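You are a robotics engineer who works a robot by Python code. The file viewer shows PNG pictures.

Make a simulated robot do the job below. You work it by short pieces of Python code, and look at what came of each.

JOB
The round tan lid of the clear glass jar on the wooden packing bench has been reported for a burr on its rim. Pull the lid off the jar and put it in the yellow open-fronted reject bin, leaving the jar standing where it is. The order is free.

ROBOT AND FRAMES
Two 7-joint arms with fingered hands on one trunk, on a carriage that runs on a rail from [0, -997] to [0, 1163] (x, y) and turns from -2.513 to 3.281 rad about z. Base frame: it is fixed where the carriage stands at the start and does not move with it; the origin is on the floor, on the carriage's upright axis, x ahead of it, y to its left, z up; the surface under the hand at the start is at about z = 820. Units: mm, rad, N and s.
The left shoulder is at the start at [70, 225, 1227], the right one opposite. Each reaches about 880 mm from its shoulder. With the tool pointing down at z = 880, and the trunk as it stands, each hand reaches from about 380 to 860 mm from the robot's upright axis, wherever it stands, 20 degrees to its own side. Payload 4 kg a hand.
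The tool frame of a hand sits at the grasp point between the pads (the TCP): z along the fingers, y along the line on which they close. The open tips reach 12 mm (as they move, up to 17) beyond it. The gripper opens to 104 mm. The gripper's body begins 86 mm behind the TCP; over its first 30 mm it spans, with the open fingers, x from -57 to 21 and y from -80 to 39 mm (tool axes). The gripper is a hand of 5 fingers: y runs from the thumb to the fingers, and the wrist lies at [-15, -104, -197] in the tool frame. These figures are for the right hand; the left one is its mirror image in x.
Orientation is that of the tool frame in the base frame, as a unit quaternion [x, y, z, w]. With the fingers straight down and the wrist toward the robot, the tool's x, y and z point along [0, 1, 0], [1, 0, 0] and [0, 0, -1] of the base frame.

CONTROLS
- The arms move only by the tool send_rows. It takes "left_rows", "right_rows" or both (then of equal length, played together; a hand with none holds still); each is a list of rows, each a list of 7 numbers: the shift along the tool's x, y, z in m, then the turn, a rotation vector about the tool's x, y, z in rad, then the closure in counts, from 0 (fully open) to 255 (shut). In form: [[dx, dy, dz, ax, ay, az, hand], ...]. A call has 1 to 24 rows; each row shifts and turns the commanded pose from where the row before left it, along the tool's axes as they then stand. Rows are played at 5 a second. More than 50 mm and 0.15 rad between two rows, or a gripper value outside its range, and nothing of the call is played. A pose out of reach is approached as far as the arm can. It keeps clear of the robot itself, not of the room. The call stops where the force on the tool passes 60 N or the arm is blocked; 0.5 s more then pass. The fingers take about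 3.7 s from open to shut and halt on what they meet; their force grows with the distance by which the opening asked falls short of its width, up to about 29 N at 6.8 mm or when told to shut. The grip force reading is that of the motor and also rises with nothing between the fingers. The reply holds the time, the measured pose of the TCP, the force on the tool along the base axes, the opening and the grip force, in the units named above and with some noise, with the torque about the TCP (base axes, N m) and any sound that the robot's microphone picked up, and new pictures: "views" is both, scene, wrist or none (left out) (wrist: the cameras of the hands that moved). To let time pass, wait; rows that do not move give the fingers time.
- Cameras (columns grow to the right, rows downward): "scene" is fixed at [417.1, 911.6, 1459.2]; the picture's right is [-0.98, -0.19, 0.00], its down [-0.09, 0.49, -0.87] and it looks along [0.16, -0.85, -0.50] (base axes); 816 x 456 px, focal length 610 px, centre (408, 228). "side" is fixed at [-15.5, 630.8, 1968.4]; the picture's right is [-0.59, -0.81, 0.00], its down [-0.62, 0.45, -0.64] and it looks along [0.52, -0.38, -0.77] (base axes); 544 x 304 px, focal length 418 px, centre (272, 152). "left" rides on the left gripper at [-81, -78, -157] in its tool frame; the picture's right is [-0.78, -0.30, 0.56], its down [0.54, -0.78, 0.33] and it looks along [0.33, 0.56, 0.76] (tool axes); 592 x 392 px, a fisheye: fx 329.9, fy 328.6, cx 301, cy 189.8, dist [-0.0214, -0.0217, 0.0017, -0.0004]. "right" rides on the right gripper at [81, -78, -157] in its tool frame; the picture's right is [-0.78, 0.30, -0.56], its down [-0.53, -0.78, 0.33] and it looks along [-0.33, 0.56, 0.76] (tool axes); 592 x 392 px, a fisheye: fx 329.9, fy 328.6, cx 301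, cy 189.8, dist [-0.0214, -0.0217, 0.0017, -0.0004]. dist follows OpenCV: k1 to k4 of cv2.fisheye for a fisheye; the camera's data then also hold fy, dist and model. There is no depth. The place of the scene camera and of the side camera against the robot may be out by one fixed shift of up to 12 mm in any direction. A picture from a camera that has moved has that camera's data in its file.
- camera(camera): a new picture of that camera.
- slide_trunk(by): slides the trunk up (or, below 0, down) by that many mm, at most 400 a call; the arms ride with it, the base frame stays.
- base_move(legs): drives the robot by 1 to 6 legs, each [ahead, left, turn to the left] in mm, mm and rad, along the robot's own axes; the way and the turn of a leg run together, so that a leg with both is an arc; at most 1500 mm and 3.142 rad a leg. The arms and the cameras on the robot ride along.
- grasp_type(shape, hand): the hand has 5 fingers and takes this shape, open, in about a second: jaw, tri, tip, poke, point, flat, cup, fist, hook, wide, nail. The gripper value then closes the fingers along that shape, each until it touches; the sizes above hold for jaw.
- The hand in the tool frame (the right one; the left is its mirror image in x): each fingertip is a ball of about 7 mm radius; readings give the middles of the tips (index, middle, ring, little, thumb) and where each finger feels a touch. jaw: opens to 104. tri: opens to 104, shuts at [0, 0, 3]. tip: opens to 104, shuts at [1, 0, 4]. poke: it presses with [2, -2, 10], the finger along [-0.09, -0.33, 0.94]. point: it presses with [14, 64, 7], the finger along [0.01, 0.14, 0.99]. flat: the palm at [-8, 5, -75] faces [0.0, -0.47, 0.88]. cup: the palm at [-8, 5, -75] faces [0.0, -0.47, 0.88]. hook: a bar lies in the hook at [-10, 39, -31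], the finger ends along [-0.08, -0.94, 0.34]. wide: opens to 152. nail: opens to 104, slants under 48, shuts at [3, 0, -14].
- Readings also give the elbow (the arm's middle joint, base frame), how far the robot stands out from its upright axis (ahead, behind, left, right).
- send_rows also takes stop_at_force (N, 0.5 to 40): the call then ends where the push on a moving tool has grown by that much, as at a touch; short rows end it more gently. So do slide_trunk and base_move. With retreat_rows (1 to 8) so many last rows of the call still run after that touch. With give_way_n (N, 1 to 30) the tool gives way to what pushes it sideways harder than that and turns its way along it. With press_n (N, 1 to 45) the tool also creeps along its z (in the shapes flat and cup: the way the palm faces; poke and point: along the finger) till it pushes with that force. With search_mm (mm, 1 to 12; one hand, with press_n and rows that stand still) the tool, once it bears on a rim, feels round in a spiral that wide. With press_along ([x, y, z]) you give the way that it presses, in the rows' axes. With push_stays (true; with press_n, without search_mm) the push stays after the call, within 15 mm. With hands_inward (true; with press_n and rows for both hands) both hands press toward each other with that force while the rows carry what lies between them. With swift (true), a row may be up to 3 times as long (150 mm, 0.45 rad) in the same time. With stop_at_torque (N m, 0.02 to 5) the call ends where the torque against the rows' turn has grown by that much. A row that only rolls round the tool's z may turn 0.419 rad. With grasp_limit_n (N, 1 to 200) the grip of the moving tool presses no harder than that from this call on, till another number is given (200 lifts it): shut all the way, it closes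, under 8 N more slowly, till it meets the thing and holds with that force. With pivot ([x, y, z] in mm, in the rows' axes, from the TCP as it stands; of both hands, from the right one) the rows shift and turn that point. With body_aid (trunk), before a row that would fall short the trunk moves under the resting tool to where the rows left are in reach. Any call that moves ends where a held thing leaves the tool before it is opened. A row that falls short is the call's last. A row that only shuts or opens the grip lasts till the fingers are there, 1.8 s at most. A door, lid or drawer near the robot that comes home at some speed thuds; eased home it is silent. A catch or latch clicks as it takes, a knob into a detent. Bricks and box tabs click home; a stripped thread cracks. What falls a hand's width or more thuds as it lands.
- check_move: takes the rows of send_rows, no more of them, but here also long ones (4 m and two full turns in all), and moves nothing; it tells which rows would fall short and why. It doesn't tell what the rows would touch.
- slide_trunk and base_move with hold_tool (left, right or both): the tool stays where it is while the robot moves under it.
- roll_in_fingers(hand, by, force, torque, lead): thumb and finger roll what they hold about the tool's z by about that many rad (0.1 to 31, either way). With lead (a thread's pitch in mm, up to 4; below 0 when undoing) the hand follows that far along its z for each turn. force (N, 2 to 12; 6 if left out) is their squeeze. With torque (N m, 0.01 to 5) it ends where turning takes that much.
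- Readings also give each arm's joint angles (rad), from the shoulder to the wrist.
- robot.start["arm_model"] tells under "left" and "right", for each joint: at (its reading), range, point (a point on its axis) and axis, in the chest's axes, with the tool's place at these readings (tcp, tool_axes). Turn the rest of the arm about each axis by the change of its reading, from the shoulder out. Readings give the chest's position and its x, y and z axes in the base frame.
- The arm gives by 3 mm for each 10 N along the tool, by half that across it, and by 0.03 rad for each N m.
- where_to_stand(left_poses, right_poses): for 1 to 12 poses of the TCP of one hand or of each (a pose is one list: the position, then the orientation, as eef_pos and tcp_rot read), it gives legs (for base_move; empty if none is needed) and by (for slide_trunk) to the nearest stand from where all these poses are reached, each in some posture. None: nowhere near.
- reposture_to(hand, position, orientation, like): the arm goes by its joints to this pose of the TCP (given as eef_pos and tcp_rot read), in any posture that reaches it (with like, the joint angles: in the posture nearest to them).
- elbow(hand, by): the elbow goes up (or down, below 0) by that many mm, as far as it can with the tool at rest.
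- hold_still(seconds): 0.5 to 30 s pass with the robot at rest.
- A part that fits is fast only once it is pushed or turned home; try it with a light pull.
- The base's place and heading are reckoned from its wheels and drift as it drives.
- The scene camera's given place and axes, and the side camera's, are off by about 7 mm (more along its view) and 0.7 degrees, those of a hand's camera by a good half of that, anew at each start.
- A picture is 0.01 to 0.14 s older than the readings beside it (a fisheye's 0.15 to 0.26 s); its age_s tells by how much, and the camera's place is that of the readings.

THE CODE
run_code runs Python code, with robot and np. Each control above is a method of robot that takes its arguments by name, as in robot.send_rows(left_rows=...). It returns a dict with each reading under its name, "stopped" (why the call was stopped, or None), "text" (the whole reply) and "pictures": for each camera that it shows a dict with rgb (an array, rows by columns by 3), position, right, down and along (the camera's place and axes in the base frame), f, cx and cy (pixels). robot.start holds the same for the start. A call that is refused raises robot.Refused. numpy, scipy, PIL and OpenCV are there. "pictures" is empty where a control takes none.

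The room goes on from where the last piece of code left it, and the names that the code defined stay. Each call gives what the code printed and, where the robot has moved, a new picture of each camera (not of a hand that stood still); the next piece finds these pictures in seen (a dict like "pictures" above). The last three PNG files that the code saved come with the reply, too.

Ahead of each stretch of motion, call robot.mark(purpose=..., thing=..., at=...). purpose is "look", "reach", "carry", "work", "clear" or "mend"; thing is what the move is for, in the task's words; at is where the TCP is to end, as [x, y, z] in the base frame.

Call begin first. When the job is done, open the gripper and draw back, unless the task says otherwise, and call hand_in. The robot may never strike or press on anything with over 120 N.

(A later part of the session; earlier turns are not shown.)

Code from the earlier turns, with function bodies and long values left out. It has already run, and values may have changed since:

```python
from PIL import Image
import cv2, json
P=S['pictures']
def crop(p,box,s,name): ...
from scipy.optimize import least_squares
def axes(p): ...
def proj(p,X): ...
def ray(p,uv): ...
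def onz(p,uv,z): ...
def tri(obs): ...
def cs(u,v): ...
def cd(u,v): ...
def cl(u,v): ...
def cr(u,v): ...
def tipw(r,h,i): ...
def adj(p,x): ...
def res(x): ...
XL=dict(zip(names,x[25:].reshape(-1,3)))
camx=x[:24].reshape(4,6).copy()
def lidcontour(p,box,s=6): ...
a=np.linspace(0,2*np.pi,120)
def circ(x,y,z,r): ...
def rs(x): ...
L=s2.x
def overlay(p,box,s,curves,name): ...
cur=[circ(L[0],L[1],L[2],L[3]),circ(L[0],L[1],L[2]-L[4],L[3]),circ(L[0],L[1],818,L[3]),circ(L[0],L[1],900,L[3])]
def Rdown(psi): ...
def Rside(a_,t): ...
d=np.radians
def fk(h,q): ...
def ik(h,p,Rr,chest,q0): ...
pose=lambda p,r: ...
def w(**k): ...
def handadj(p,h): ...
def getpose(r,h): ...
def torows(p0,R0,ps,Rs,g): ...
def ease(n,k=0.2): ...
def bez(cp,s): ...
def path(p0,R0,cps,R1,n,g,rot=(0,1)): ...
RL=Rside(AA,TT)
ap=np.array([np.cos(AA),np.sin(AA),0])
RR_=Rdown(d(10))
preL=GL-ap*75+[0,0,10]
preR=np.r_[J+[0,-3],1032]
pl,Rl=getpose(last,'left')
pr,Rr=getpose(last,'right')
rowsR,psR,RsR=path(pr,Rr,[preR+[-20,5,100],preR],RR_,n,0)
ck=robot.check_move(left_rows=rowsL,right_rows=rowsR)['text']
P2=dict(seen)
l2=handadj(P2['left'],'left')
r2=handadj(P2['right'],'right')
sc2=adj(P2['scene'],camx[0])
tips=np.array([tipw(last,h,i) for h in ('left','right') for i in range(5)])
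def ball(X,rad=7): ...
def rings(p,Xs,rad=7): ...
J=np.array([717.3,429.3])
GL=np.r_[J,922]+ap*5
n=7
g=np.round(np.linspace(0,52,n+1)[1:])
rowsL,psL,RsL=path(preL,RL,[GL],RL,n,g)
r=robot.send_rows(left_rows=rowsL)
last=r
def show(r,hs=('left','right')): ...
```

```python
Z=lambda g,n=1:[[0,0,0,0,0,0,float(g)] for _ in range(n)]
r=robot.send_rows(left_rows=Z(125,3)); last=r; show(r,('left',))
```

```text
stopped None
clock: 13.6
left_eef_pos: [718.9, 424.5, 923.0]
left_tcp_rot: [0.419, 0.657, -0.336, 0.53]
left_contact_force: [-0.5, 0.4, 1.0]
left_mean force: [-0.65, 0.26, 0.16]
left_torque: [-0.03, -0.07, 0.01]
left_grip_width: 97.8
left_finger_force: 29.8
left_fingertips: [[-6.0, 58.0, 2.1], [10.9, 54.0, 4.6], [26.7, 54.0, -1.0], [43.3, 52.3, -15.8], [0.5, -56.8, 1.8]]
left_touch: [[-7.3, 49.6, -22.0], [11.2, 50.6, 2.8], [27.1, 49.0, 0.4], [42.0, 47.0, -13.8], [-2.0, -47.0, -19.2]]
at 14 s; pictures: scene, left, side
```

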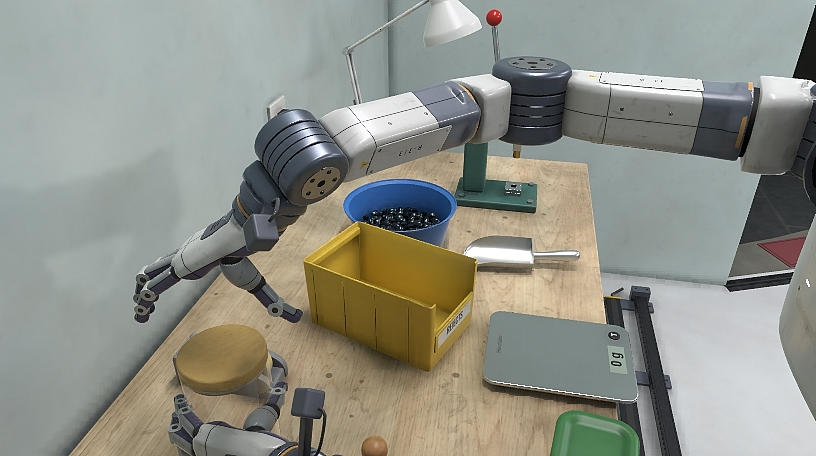

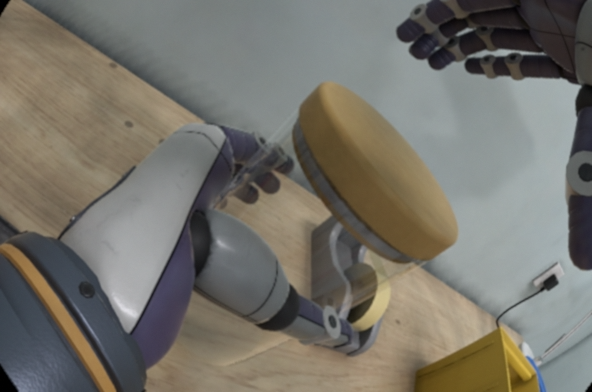

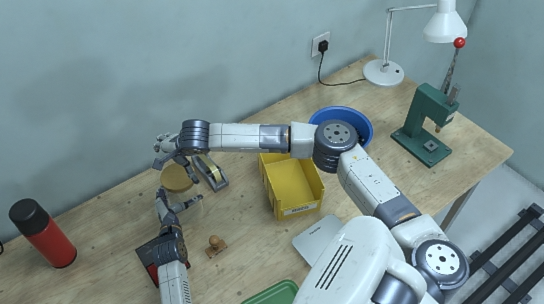

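```python
P3=dict(seen); P3['right']=robot.camera(camera='right')['pictures']['right']
l3=handadj(P3['left'],'left'); r3=handadj(P3['right'],'right'); sc3=adj(P3['scene'],camx[0])
def cyl(x): return np.r_[circ(x[0],x[1],x[2],x[3]-1.5),circ(x[0],x[1],x[2]-1.5,x[3]),circ(x[0],x[1],x[2]-x[4],x[3])]
from scipy.ndimage import map_coordinates, gaussian_filter
def edges(p,x,rng=6):
    im=p['rgb'].astype(float); sat=gaussian_filter((im[...,0]-im[...,2])/(im[...,0]+im[...,2]+1),0.8)
    h=cv2.convexHull(proj(p,cyl(x)).astype(np.float32))[:,0]; c=h.mean(0); o=[]
    for i in range(len(h)):
        t=h[(i+1)%len(h)]-h[i-1]; nn=np.array([t[1],-t[0]])/np.linalg.norm(t); nn*=np.sign(nn@(h[i]-c))
        s=np.arange(-rng,rng,0.25); q=h[i]+s[:,None]*nn; v=map_coordinates(sat,[q[:,1]-.5,q[:,0]-.5],order=3); gq=-np.gradient(v,0.25); k=gq.argmax()
        if gq[k]>0.025 and 0<k<len(s)-1: o.append(q[k])
    return np.array(o)
def fitlid(cs_,x0):
    x=np.array(x0,float)
    for it in range(3):
        E=[edges(p,x,8 if it==0 else 4) for p in cs_]
        def f(x):
            o=[]
            for p,e in zip(cs_,E):
                hull=cv2.convexHull(proj(p,cyl(x)).astype(np.float32)); o+=[cv2.pointPolygonTest(hull,(float(u),float(v)),True) for u,v in e]
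            return np.r_[o,(x[4]-14)*20]
        s=least_squares(f,x,diff_step=3e-4,loss='soft_l1',f_scale=0.7); x=s.x
    return x,np.median(abs(s.fun))
print('before',fitlid([l2,r2,sc2],L),fitlid([r2,sc2],L)); L3,e=fitlid([l3,r3,sc3],[719,427,998,50,14]); print('now',L3,e,fitlid([r3,sc3],L3))
cur3=[circ(L3[0],L3[1],L3[2],L3[3]),circ(L3[0],L3[1],L3[2]-14,L3[3]),circ(L3[0],L3[1],819,L3[3])]
tips=np.array([tipw(last,h,i) for h in ('left','right') for i in range(5)])
overlay(l3,(190,0,592,392),3,cur3+rings(l3,tips),'a.png')
overlay(r3,(60,90,440,392),3,cur3+rings(r3,tips),'b.png')
overlay(sc3,(110,250,350,456),5,cur3+rings(sc3,tips),'c.png')
```

```text
before (array([ 716.33 ,  430.587, 1001.809,   48.665,   15.953]), np.float64(0.762013721046446)) (array([718.752, 428.457, 996.177,  50.156,  14.002]), np.float64(0.4954213397237155))
now [ 719.287  429.784 1001.536   48.847   15.037] 0.7486931647548878 (array([721.236, 427.648, 997.459,  49.841,  13.991]), np.float64(0.27510544607310145))
at 14 s; pictures: a.png, b.png, c.png
```

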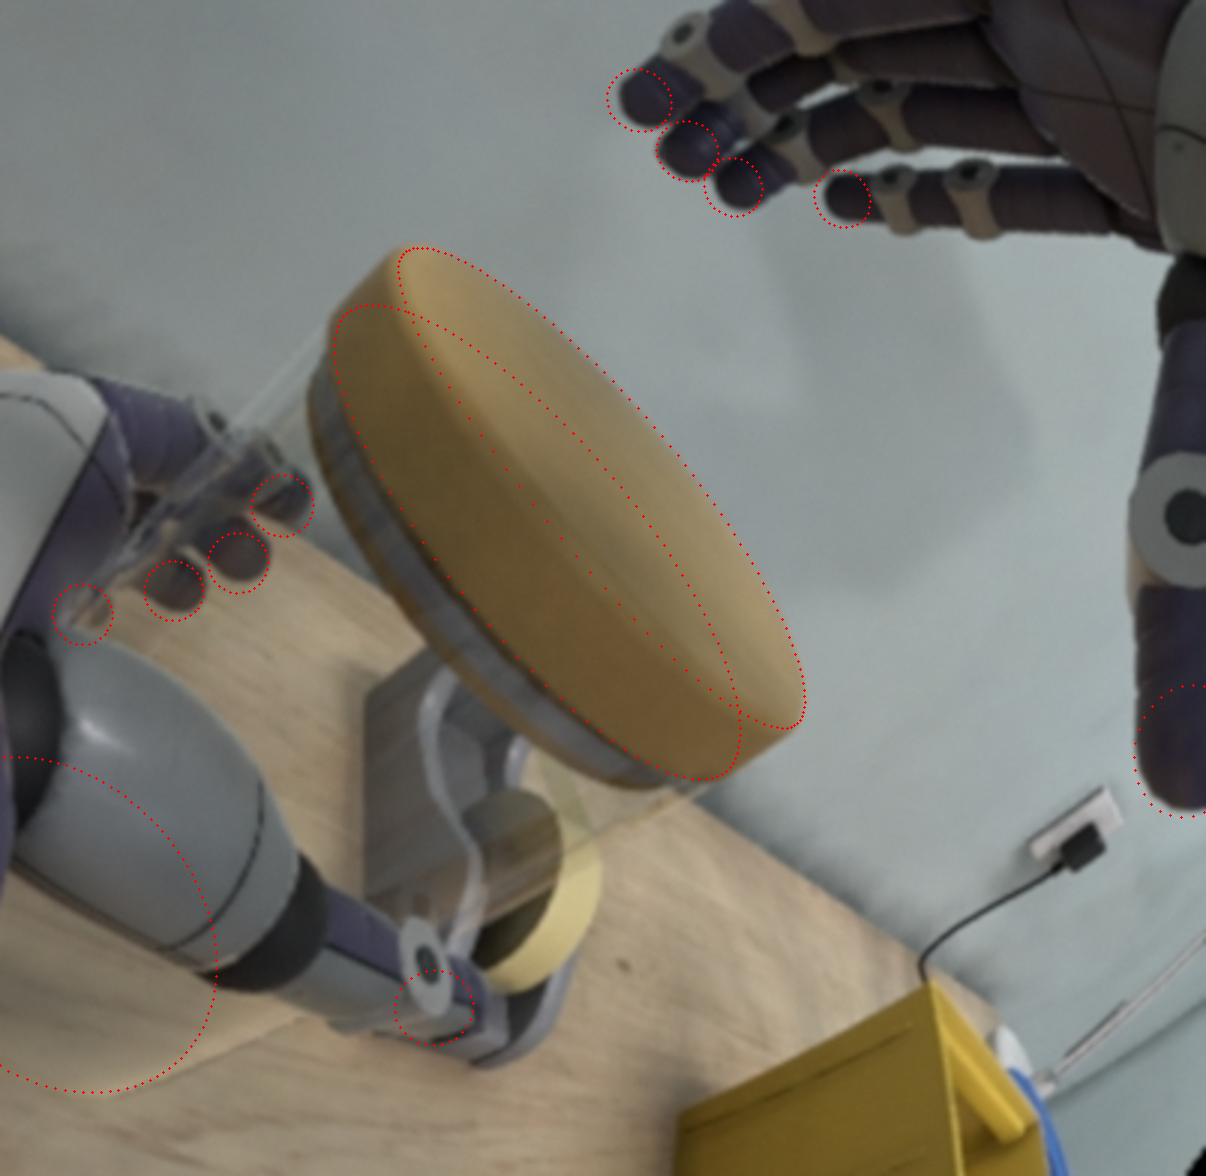

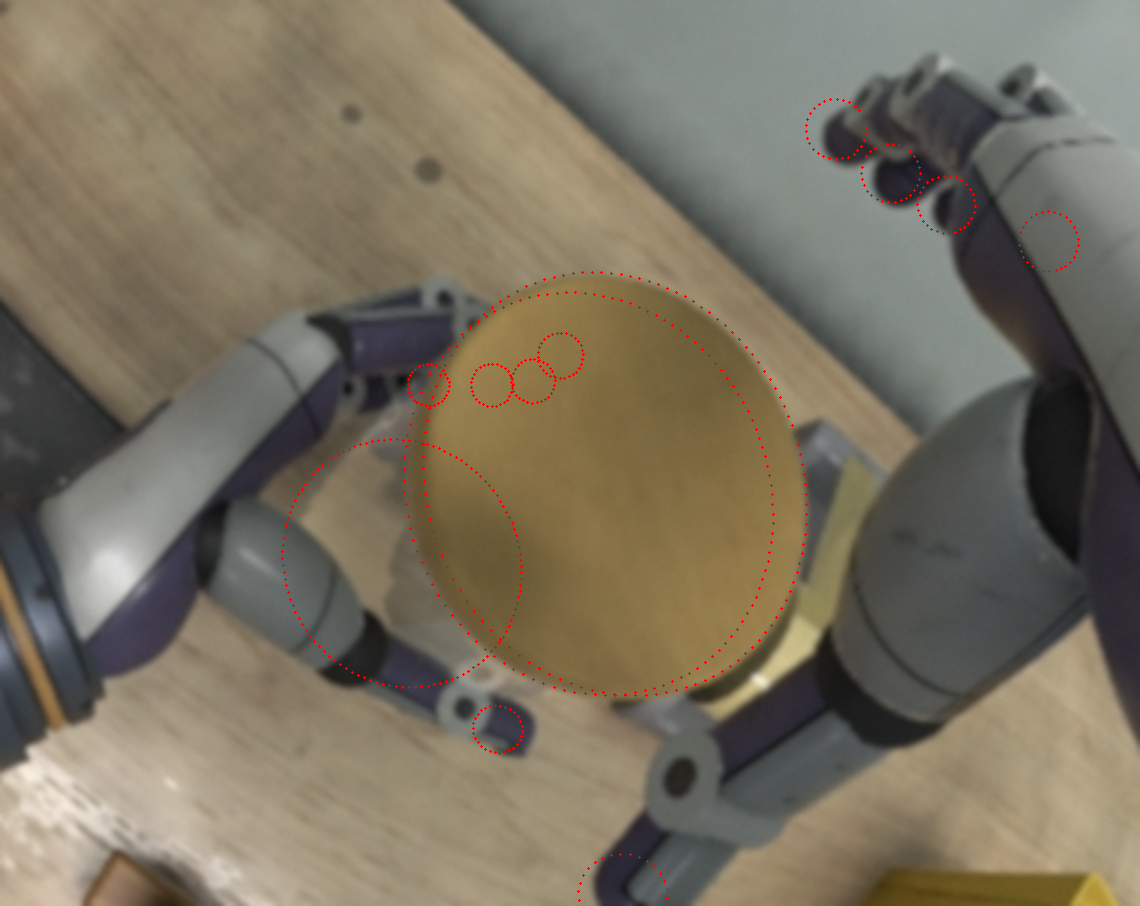

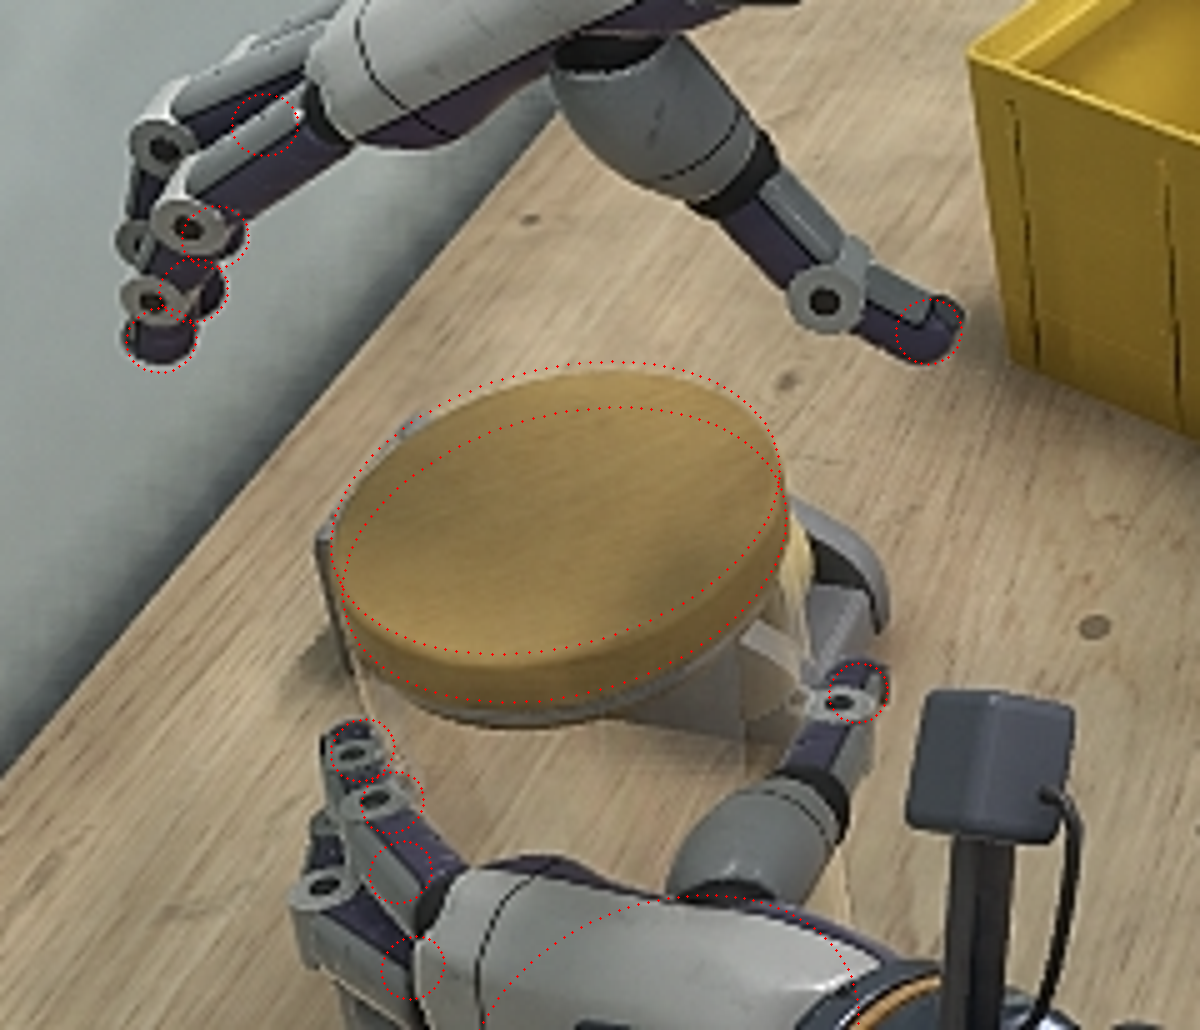

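```python
JC=np.array([720.6,428.3])
GR=np.r_[JC,992.7]+RR_.apply([4,0,0])
robot.mark(purpose="reach",thing="round tan lid",at=list(map(float,GR)))
n=6
g=np.round(np.linspace(0,52,n+1)[1:])
rowsR,_,_=path(preR,RR_,[GR+[0,0,20],GR],RR_,n,g)
r=robot.send_rows(right_rows=rowsR+Z(60,1)+Z(125,3)); last=r; show(r)
```

```text
stopped None
clock: 17.1
left_eef_pos: [719.0, 425.9, 921.8]
left_tcp_rot: [0.418, 0.656, -0.338, 0.53]
left_contact_force: [3.2, 0.8, 0.0]
left_mean force: [2.66, 0.79, -0.01]
left_torque: [-0.11, 0.06, -0.01]
left_grip_width: 96.7
left_finger_force: 29.1
left_fingertips: [[-5.7, 57.6, 1.5], [10.4, 54.5, 4.8], [26.7, 54.2, 0.5], [42.8, 54.8, -17.8], [0.6, -56.2, 1.4]]
left_touch: [[-8.2, 49.0, -22.9], [11.1, 50.6, 3.4], [27.6, 48.7, 0.9], -, [-1.2, -48.1, -17.3]]
right_eef_pos: [718.1, 430.3, 997.2]
right_tcp_rot: [0.645, 0.765, -0.001, -0.002]
right_contact_force: [-6.1, -0.9, 6.1]
right_mean force: [-4.42, -0.73, 3.81]
right_torque: [-0.03, 0.26, -0.02]
right_grip_width: 94.5
right_finger_force: 29.5
right_fingertips: [[6.5, 55.2, 3.8], [-10.9, 53.8, 4.3], [-26.5, 51.6, -0.4], [-42.0, 51.2, -15.4], [1.0, -54.8, 3.1]]
right_touch: [[5.4, 49.3, -2.9], [-10.6, 49.7, 4.1], -, -, [-0.3, -49.0, -2.3]]
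at 17 s; pictures: scene, right, side
```

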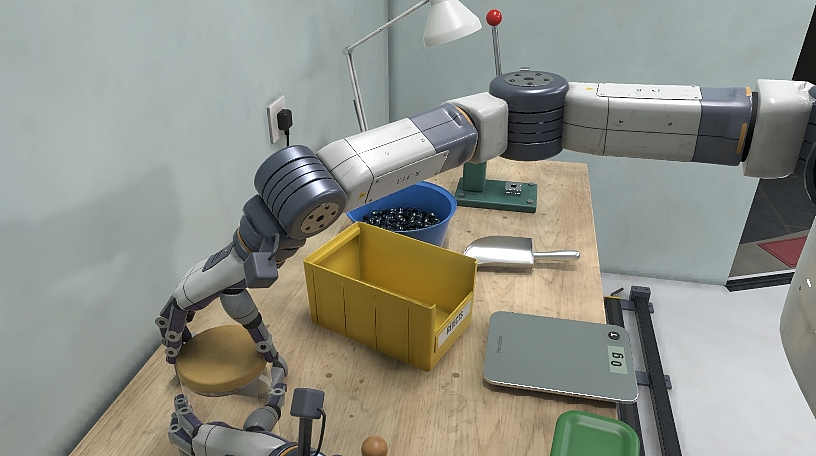

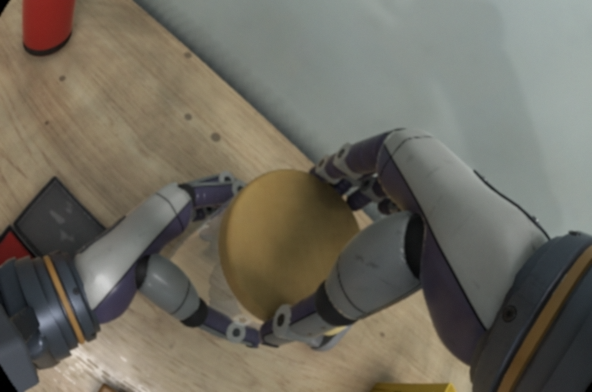

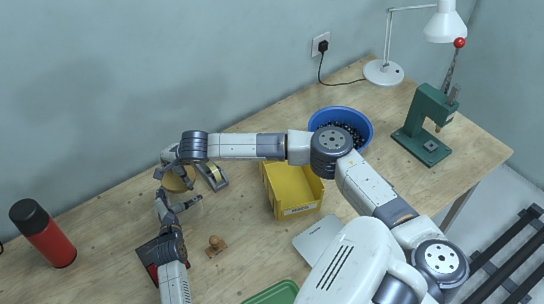

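```python
rr=robot.camera(camera='left'); pl_=rr['pictures']['left']; print(rr['text'][:1500])
crop(pl_,(230,0,592,330),3,'a.png'); crop(seen['scene'],(140,270,330,440),6,'b.png')
```

```text
taken
at 17 s; pictures: a.png, b.png
```

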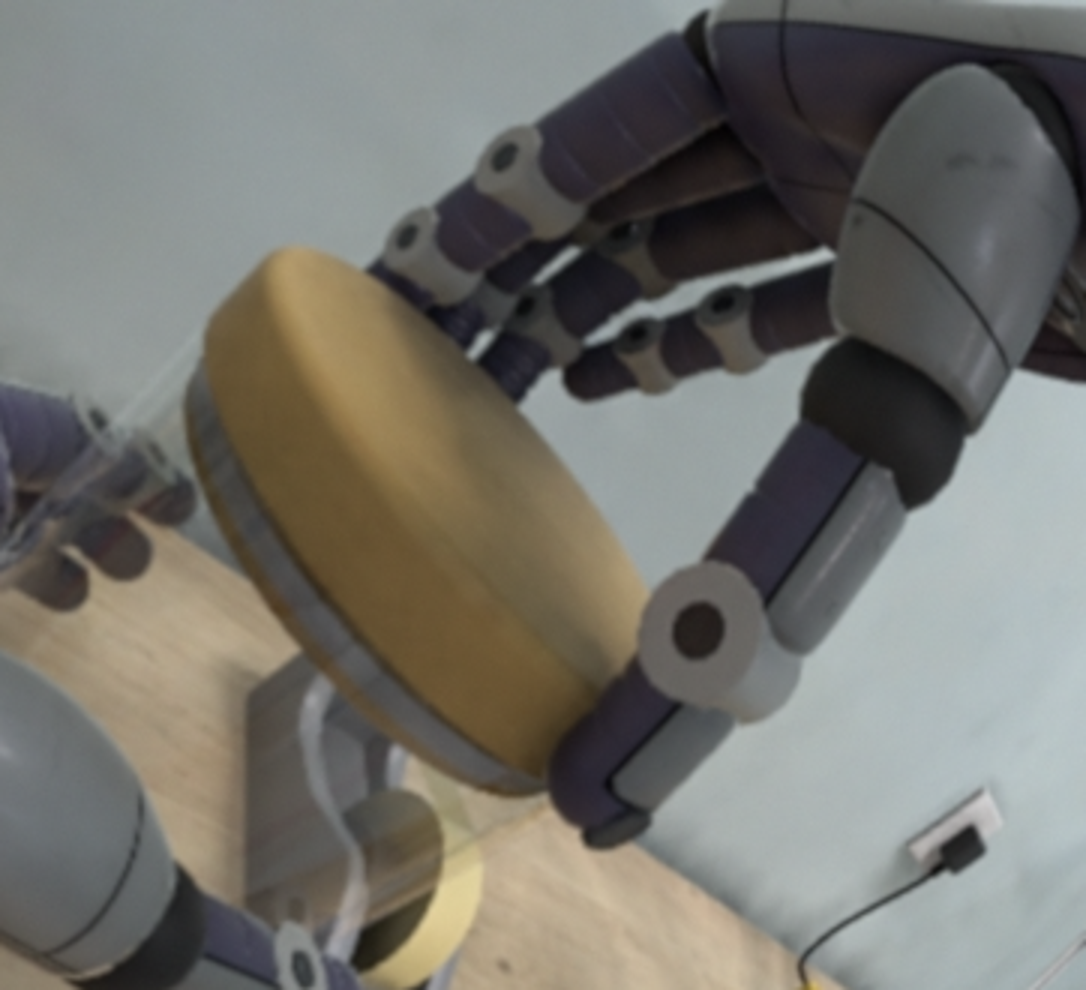

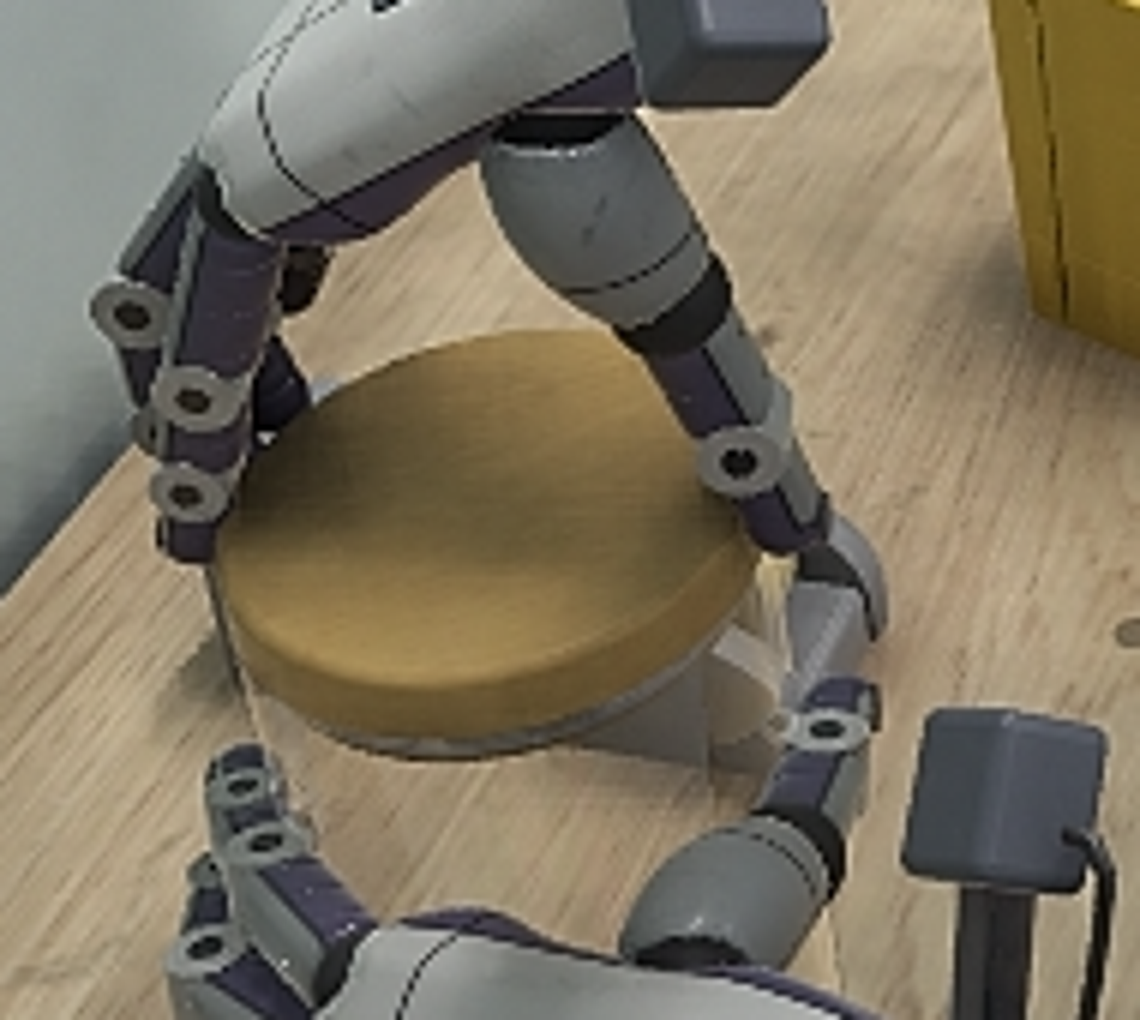

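```python
dz=[2,3,4,4,4,4,5,6,6,4]
UP=GR+[0,0,sum(dz)]
robot.mark(purpose="work",thing="round tan lid",at=list(map(float,UP)))
r=robot.send_rows(right_rows=[[0,0,-z/1000,0,0,0,135] for z in dz]); last=r; show(r)
pl_=robot.camera(camera='left')['pictures']['left']; crop(pl_,(0,0,592,392),2,'a.png')
```

```text
stopped None
clock: 19.6
left_eef_pos: [719.3, 425.9, 921.6]
left_tcp_rot: [0.419, 0.655, -0.337, 0.531]
left_contact_force: [-0.3, 0.9, 0.0]
left_torque: [0.0, -0.14, 0.04]
left_grip_width: 91.4
left_finger_force: 28.9
left_fingertips: [[-5.7, 57.7, 2.4], [10.4, 54.5, 4.8], [26.6, 52.6, -0.4], [42.9, 57.4, -20.1], [0.2, -57.3, 2.1]]
left_touch: [[-8.3, 47.7, -22.4], [11.3, 49.2, 2.5], [27.2, 49.6, 1.2], -, [-1.2, -48.3, -19.3]]
right_eef_pos: [720.2, 431.8, 1036.2]
right_tcp_rot: [0.644, 0.765, 0.0, 0.0]
right_contact_force: [-0.2, 0.4, 0.2]
right_torque: [0.0, 0.03, 0.0]
right_grip_width: 95.1
right_finger_force: 28.5
right_fingertips: [[6.0, 56.3, 4.3], [-11.1, 55.6, 4.9], [-26.5, 51.6, -0.4], [-42.0, 51.2, -15.4], [-1.6, -52.6, 2.8]]
right_touch: [[6.8, 50.7, -2.2], [-10.5, 50.6, 3.8], -, -, [-1.0, -47.2, -2.4]]
heard: pop
at 20 s; pictures: scene, right, left, side, a.png
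```

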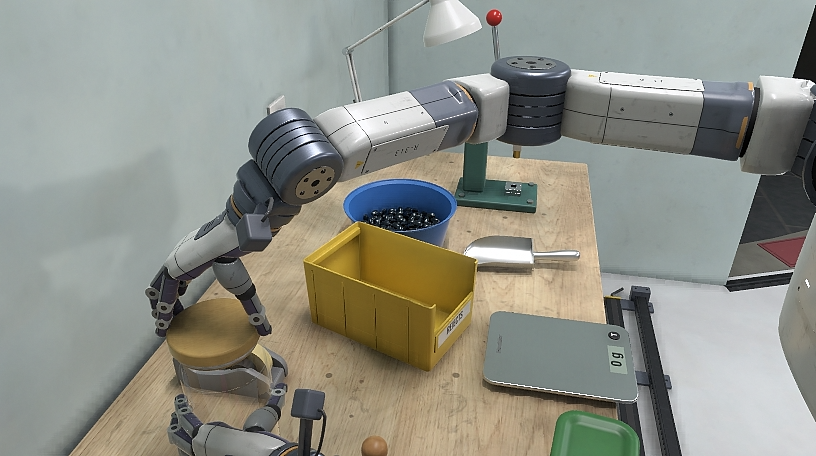

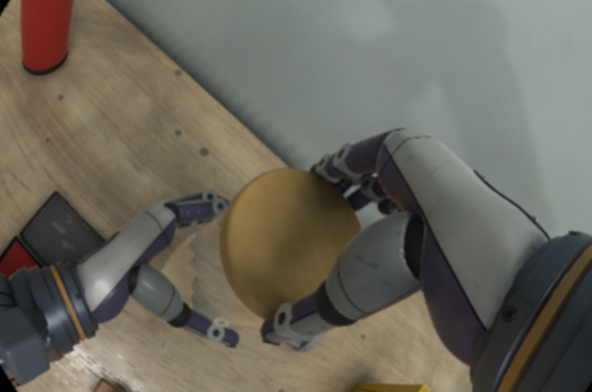

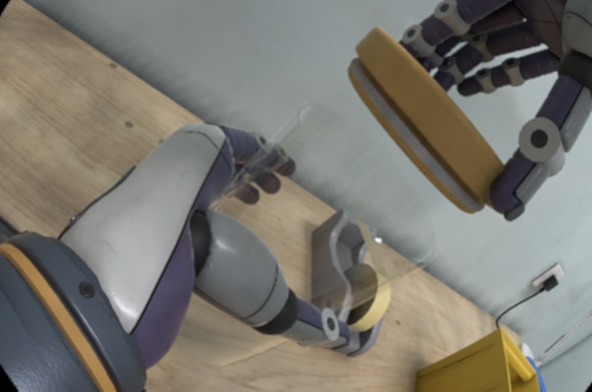

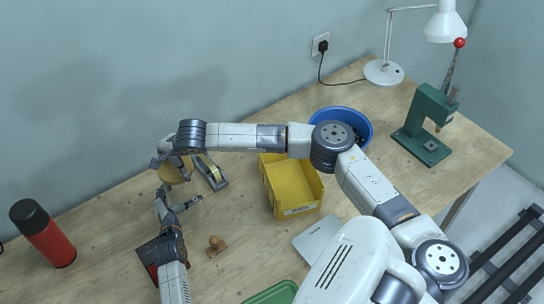

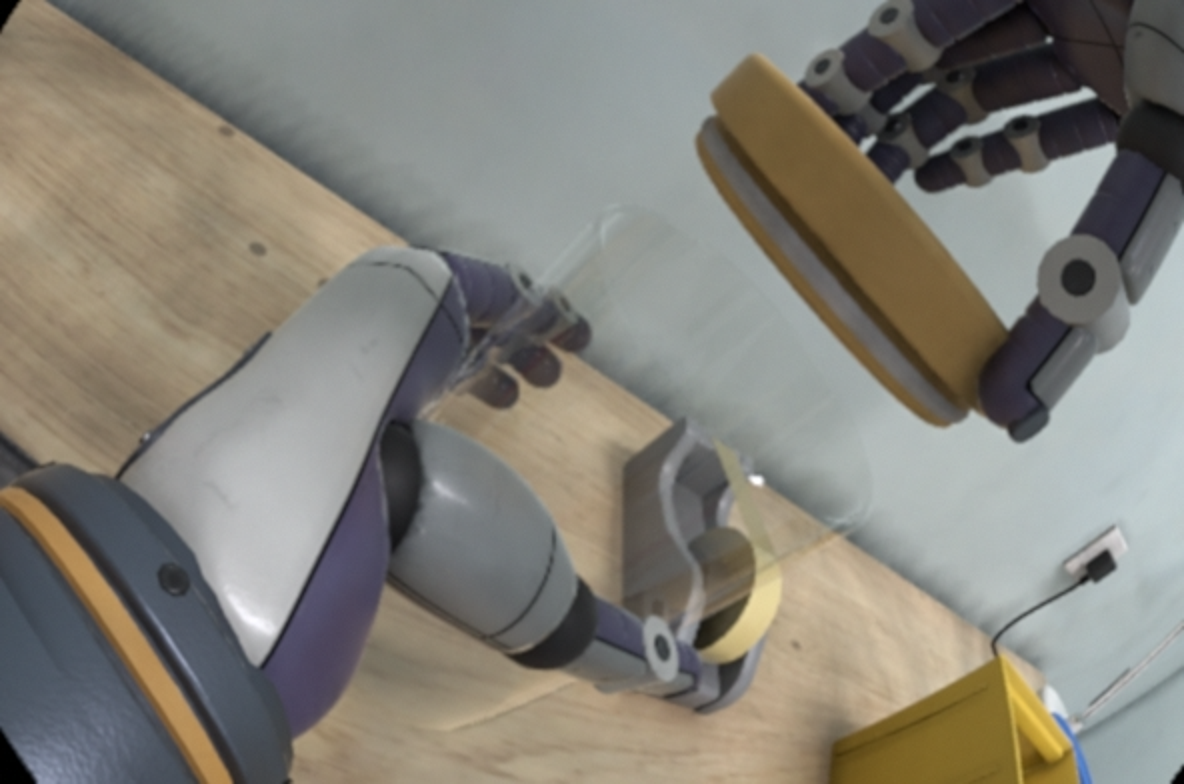

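```python
BC=np.mean([XL[k] for k in ('bBL','bBR','bFR','bFL')],0)
ax_=(XL['bBL']+XL['bBR']-XL['bFL']-XL['bFR']); psiB=np.arctan2(ax_[1],ax_[0]); RB=Rdown(psiB)
TB=np.r_[BC[:2],866]+RB.apply([5,0,0]); print(BC,np.degrees(psiB),TB)
top=np.r_[TB[:2],975]
s=np.linspace(0,1,300)
seg1=bez([UP,UP+[-20,-70,15],np.r_[TB[:2],1065],top],s); seg2=top+(TB-top)*s[1:,None]
B=np.r_[seg1,seg2]; l=np.r_[0,np.cumsum(np.linalg.norm(np.diff(B,axis=0),axis=1))]; l1_=l[299]
n=24; t=(np.arange(n)+.5)/n; v=np.interp(t,[0,0.15,0.45,0.7,0.9,1],[0,1,1,0.65,0.5,0.1]); ss=np.cumsum(v)/v.sum()*l[-1]
ps=np.c_[[np.interp(ss,l,B[:,k]) for k in range(3)]].T
u=np.clip(ss/(0.88*l1_),0,1); u=u*u*(3-2*u); Rs=[Rdown(d(10)+(psiB-d(10))*k) for k in u]
rowsC=torows(UP,RR_,ps,Rs,135)
for p in ps: print(p.round(),RB.inv().apply(p-TB).round())
print(robot.check_move(right_rows=rowsC[:-1]+[[0,0,0.03,0,0,0,135]])['text'])
```

```text
[594.379 120.184 940.668] -20.301647310669015 [596.114 124.874 866.   ]
[ 719.  429. 1035.] [ 328.   10. -169.]
[ 716.  418. 1037.] [ 317.   10. -171.]
[ 709.  401. 1040.] [ 298.   11. -174.]
[ 700.  376. 1043.] [ 272.   11. -177.]
[ 691.  351. 1045.] [ 245.   10. -179.]
[ 681.  326. 1046.] [ 218.   10. -180.]
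[ 671.  301. 1046.] [ 191.    9. -180.]
[ 660.  276. 1046.] [ 164.    8. -180.]
[ 650.  251. 1044.] [ 137.    7. -178.]
[ 640.  227. 1041.] [ 111.    6. -175.]
[ 629.  202. 1037.] [  84.    4. -171.]
[ 620.  179. 1031.] [  59.    3. -165.]
[ 611.  158. 1022.] [  36.    2. -156.]
[ 603.  141. 1010.] [  17.    1. -144.]
[598. 129. 994.] [   4.    0. -128.]
[596. 125. 975.] [   0.    0. -109.]
[596. 125. 957.] [  0.   0. -91.]
[596. 125. 940.] [  0.   0. -74.]
[596. 125. 924.] [  0.   0. -58.]
[596. 125. 908.] [  0.   0. -42.]
[596. 125. 894.] [  0.   0. -28.]
[596. 125. 880.] [  0.   0. -14.]
[596. 125. 871.] [ 0.  0. -5.]
[596. 125. 866.] [0. 0. 0.]
every row is in reach
right fingertips at the last pose, as now bent (base frame): [[650.0, 110.0, 838.0], [643.0, 94.0, 838.0], [634.0, 81.0, 842.0], [629.0, 67.0, 858.0], [545.0, 141.0, 839.0]]
at 20 s; pictures: scene, side
```

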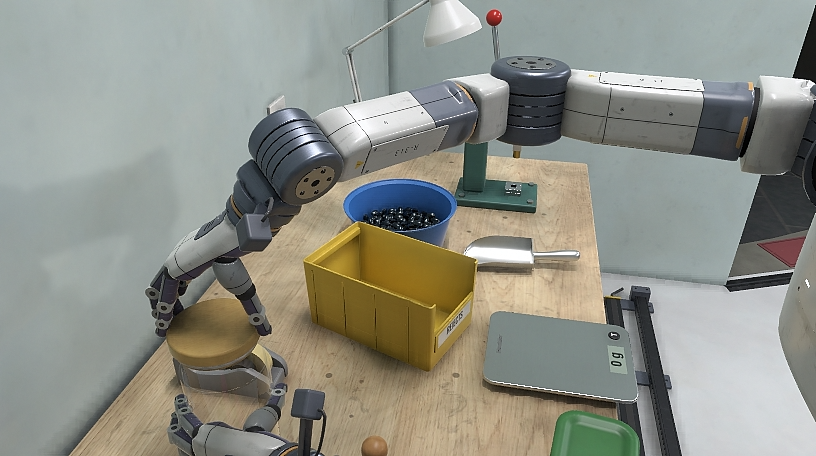

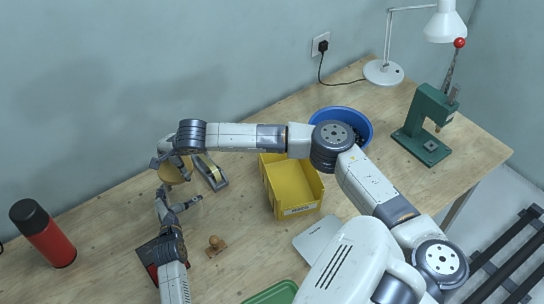

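```python
robot.mark(purpose="carry",thing="round tan lid into the yellow reject bin",at=[float(TB[0]),float(TB[1]),845.0])
r=robot.send_rows(right_rows=rowsC); last=r; show(r)
```

```text
stopped None
clock: 24.8
left_eef_pos: [719.3, 425.8, 921.7]
left_tcp_rot: [0.419, 0.656, -0.335, 0.531]
left_contact_force: [-0.1, 0.6, -0.6]
left_torque: [0.02, -0.17, 0.03]
left_grip_width: 91.2
left_finger_force: 29.2
left_fingertips: [[-5.7, 57.7, 2.4], [10.4, 54.5, 4.8], [27.4, 53.1, 1.3], [42.9, 57.4, -20.1], [0.2, -57.3, 2.1]]
left_touch: [[-7.9, 47.4, -23.2], [12.1, 48.6, 3.1], [26.6, 48.5, 1.2], -, [-0.9, -48.1, -19.2]]
right_eef_pos: [595.1, 122.7, 866.9]
right_tcp_rot: [0.82, 0.572, -0.002, 0.002]
right_contact_force: [0.1, 0.0, -0.7]
right_torque: [-0.04, -0.02, -0.01]
right_grip_width: 96.3
right_finger_force: 28.9
right_fingertips: [[6.5, 55.2, 4.3], [-11.1, 54.2, 3.8], [-26.5, 51.6, -0.4], [-42.9, 51.0, -16.5], [0.9, -54.8, 3.1]]
right_touch: [[5.6, 50.2, -1.9], [-11.5, 49.4, 4.2], -, -, [-0.6, -49.1, -1.0]]
at 25 s; pictures: scene, right, side
```

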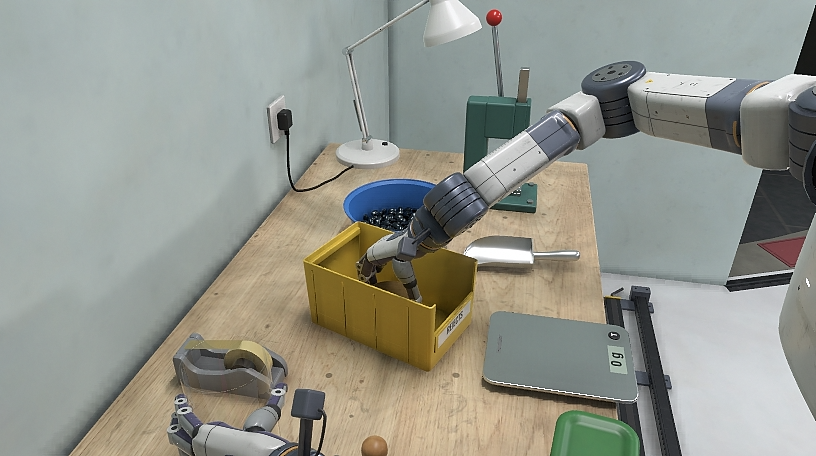

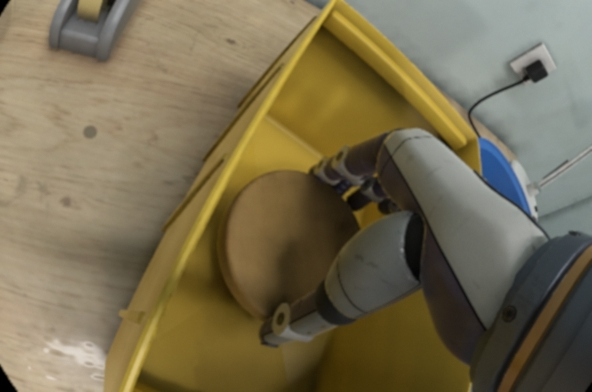

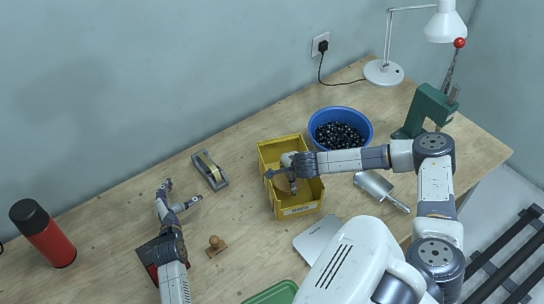

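```python
dz=[4,4,4,3,2.5,2.5,2,2,2,2,2]
r=robot.send_rows(right_rows=[[0,0,z/1000,0,0,0,135] for z in dz],stop_at_force=2.5); last=r; show(r,('right',))
```

```text
stopped stopped in row 8 (right hand): the force on the tool changed by as much as was asked; the commanded pose now lies on the row's line, as far along as the tool got
clock: 26.9
right_eef_pos: [595.5, 123.9, 848.1]
right_tcp_rot: [0.82, 0.572, -0.002, 0.001]
right_contact_force: [-0.6, -0.6, 0.4]
right_torque: [0.05, 0.0, 0.01]
right_grip_width: 96.2
right_finger_force: 28.7
right_fingertips: [[6.5, 55.2, 4.3], [-10.1, 53.4, 3.9], [-26.5, 51.6, -0.4], [-42.9, 51.0, -16.5], [-0.3, -55.0, 2.1]]
right_touch: [[6.9, 50.2, -1.8], [-9.9, 49.2, 3.7], -, -, [0.6, -49.2, -3.1]]
stopped in row 8 (right hand): the force on the tool changed by as much as was asked; the commanded pose now lies on the row's line, as far along as the tool got
at 27 s; pictures: scene, right, side
```

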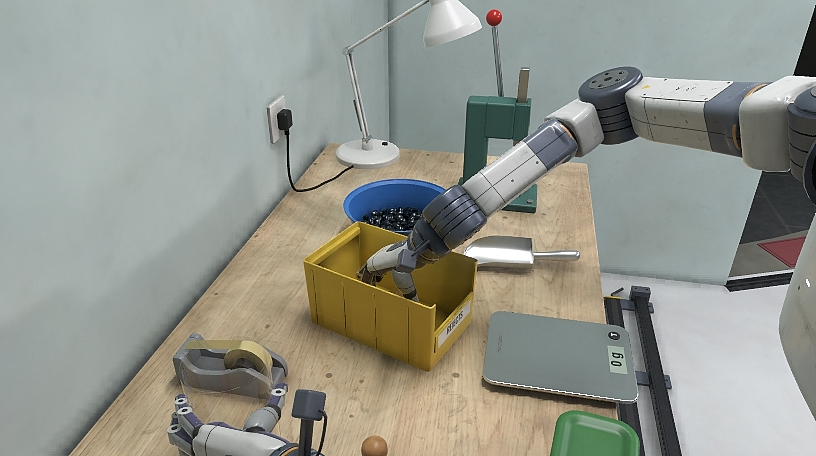

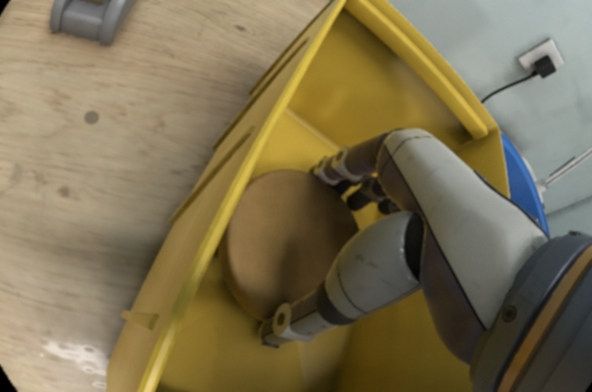

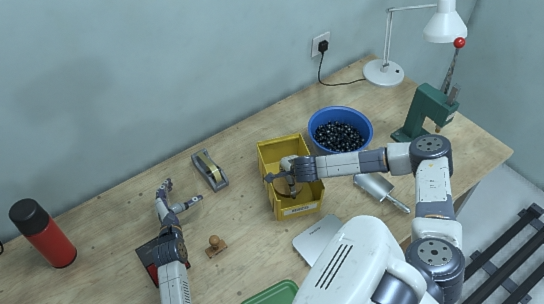

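```python
pr,Rr=getpose(last,'right')
endR=pr+[-15,0,195]; endL=GL-ap*135+[0,0,50]
robot.mark(purpose="clear",thing="round tan lid and clear glass jar",at=list(map(float,endR)))
n=12
rowsR,psR,_=path(pr,RB,[pr+[0,0,120],pr+[0,0,170],endR],RB,n,56)
rowsL,psL,_=path(GL,RL,[GL-ap*80+[0,0,10],endL],RL,n,40)
ck=robot.check_move(left_rows=rowsL,right_rows=rowsR)['text']; print(ck)
r=robot.send_rows(left_rows=Z(40),right_rows=Z(56)); last=r; show(r)
if ck.startswith('every row') and r['left_grip_width']>113 and r['right_grip_width']>110:
    r=robot.send_rows(left_rows=rowsL,right_rows=rowsR); last=r; show(r)
```

```text
every row is in reach
left fingertips at the last pose, as now bent (base frame): [[715.0, 570.0, 979.0], [712.0, 570.0, 961.0], [708.0, 575.0, 946.0], [703.0, 599.0, 935.0], [611.0, 523.0, 971.0]]
right fingertips at the last pose, as now bent (base frame): [[634.0, 110.0, 1038.0], [628.0, 96.0, 1038.0], [619.0, 81.0, 1042.0], [613.0, 66.0, 1058.0], [529.0, 142.0, 1039.0]]
stopped None
clock: 29.1
left_eef_pos: [719.1, 425.6, 921.8]
left_tcp_rot: [0.419, 0.656, -0.336, 0.531]
left_contact_force: [0.4, -0.1, -0.5]
left_mean force: [-0.24, 0.15, -0.19]
left_torque: [-0.02, 0.02, -0.02]
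left_grip_width: 128.7
left_finger_force: 0.2
left_fingertips: [[-6.5, 71.4, -5.0], [11.0, 71.2, -3.7], [27.5, 71.5, -7.3], [42.8, 68.8, -27.7], [-0.2, -72.5, -5.0]]
right_eef_pos: [595.5, 124.4, 848.2]
right_tcp_rot: [0.82, 0.572, -0.002, 0.002]
right_contact_force: [-0.6, 1.1, 0.7]
right_mean force: [-0.03, -0.17, 0.01]
right_torque: [-0.03, 0.01, 0.03]
right_grip_width: 119.2
right_finger_force: 0.1
right_fingertips: [[6.2, 65.8, -1.0], [-11.2, 66.5, -0.8], [-26.9, 67.3, -4.1], [-42.7, 63.9, -24.7], [0.1, -65.8, -2.3]]
stopped None
clock: 31.9
left_eef_pos: [661.6, 548.3, 972.5]
left_tcp_rot: [0.418, 0.655, -0.335, 0.532]
left_contact_force: [-0.1, 0.5, 0.4]
left_torque: [0.02, 0.0, 0.02]
left_grip_width: 128.7
left_finger_force: 0.0
left_fingertips: [[-6.5, 71.4, -5.0], [11.0, 71.2, -3.7], [27.5, 71.5, -7.3], [42.8, 68.8, -27.7], [-0.2, -72.5, -5.0]]
right_eef_pos: [582.3, 124.2, 1043.3]
right_tcp_rot: [0.82, 0.572, -0.002, 0.002]
right_contact_force: [-0.1, -1.2, -0.3]
right_torque: [-0.02, 0.02, 0.01]
right_grip_width: 119.2
right_finger_force: 0.0
right_fingertips: [[6.2, 65.8, -1.0], [-11.2, 66.5, -0.8], [-26.9, 67.3, -4.1], [-42.7, 63.9, -24.7], [0.3, -65.2, -3.6]]
at 32 s; pictures: scene, right, left, side
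```

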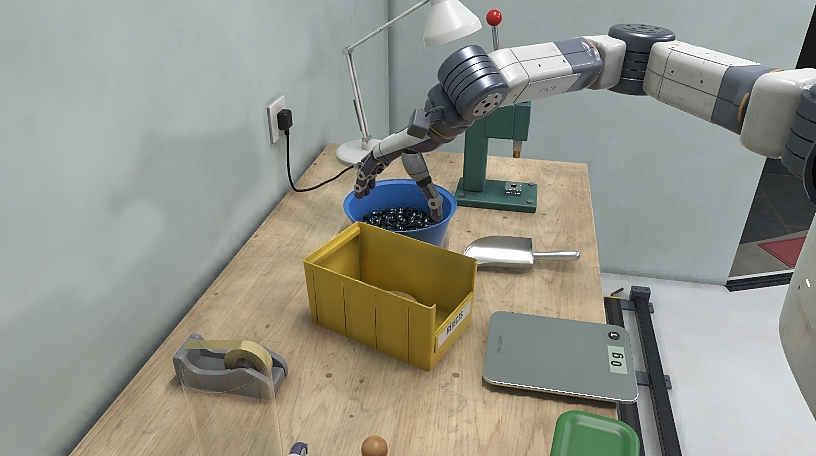

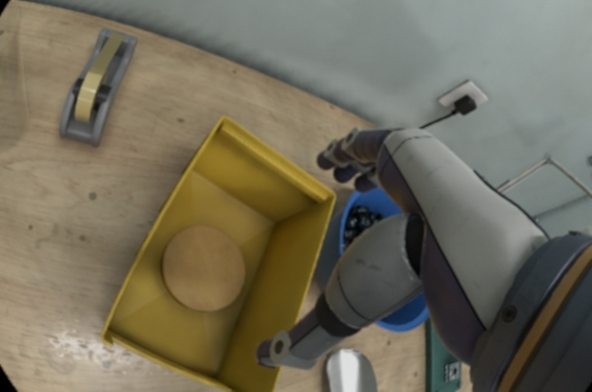

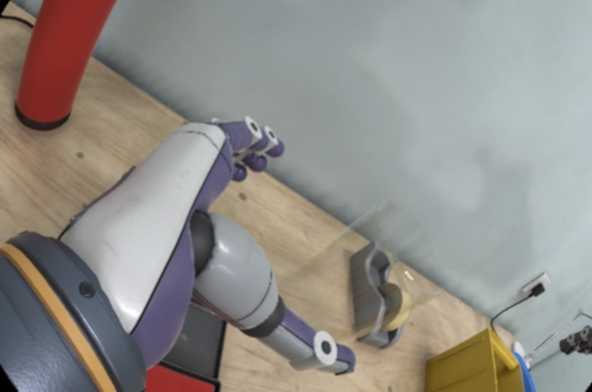

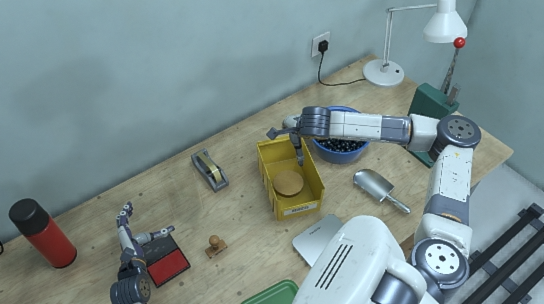

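```python
cj=[circ(L[0],L[1],984,50.5),circ(L[0],L[1],900,50.5),circ(L[0],L[1],818,50.5)]
overlay(adj(seen['scene'],camx[0]),(140,300,340,456),5,[c[::3] for c in cj],'a.png')
overlay(handadj(seen['left'],'left'),(200,160,500,392),3,[c[::3] for c in cj],'b.png')
Image.fromarray(np.vstack([P['side']['rgb'],seen['side']['rgb']])).resize((1088,1216),Image.BICUBIC).save('c.png')
```

```text
at 32 s; pictures: a.png, b.png, c.png
```

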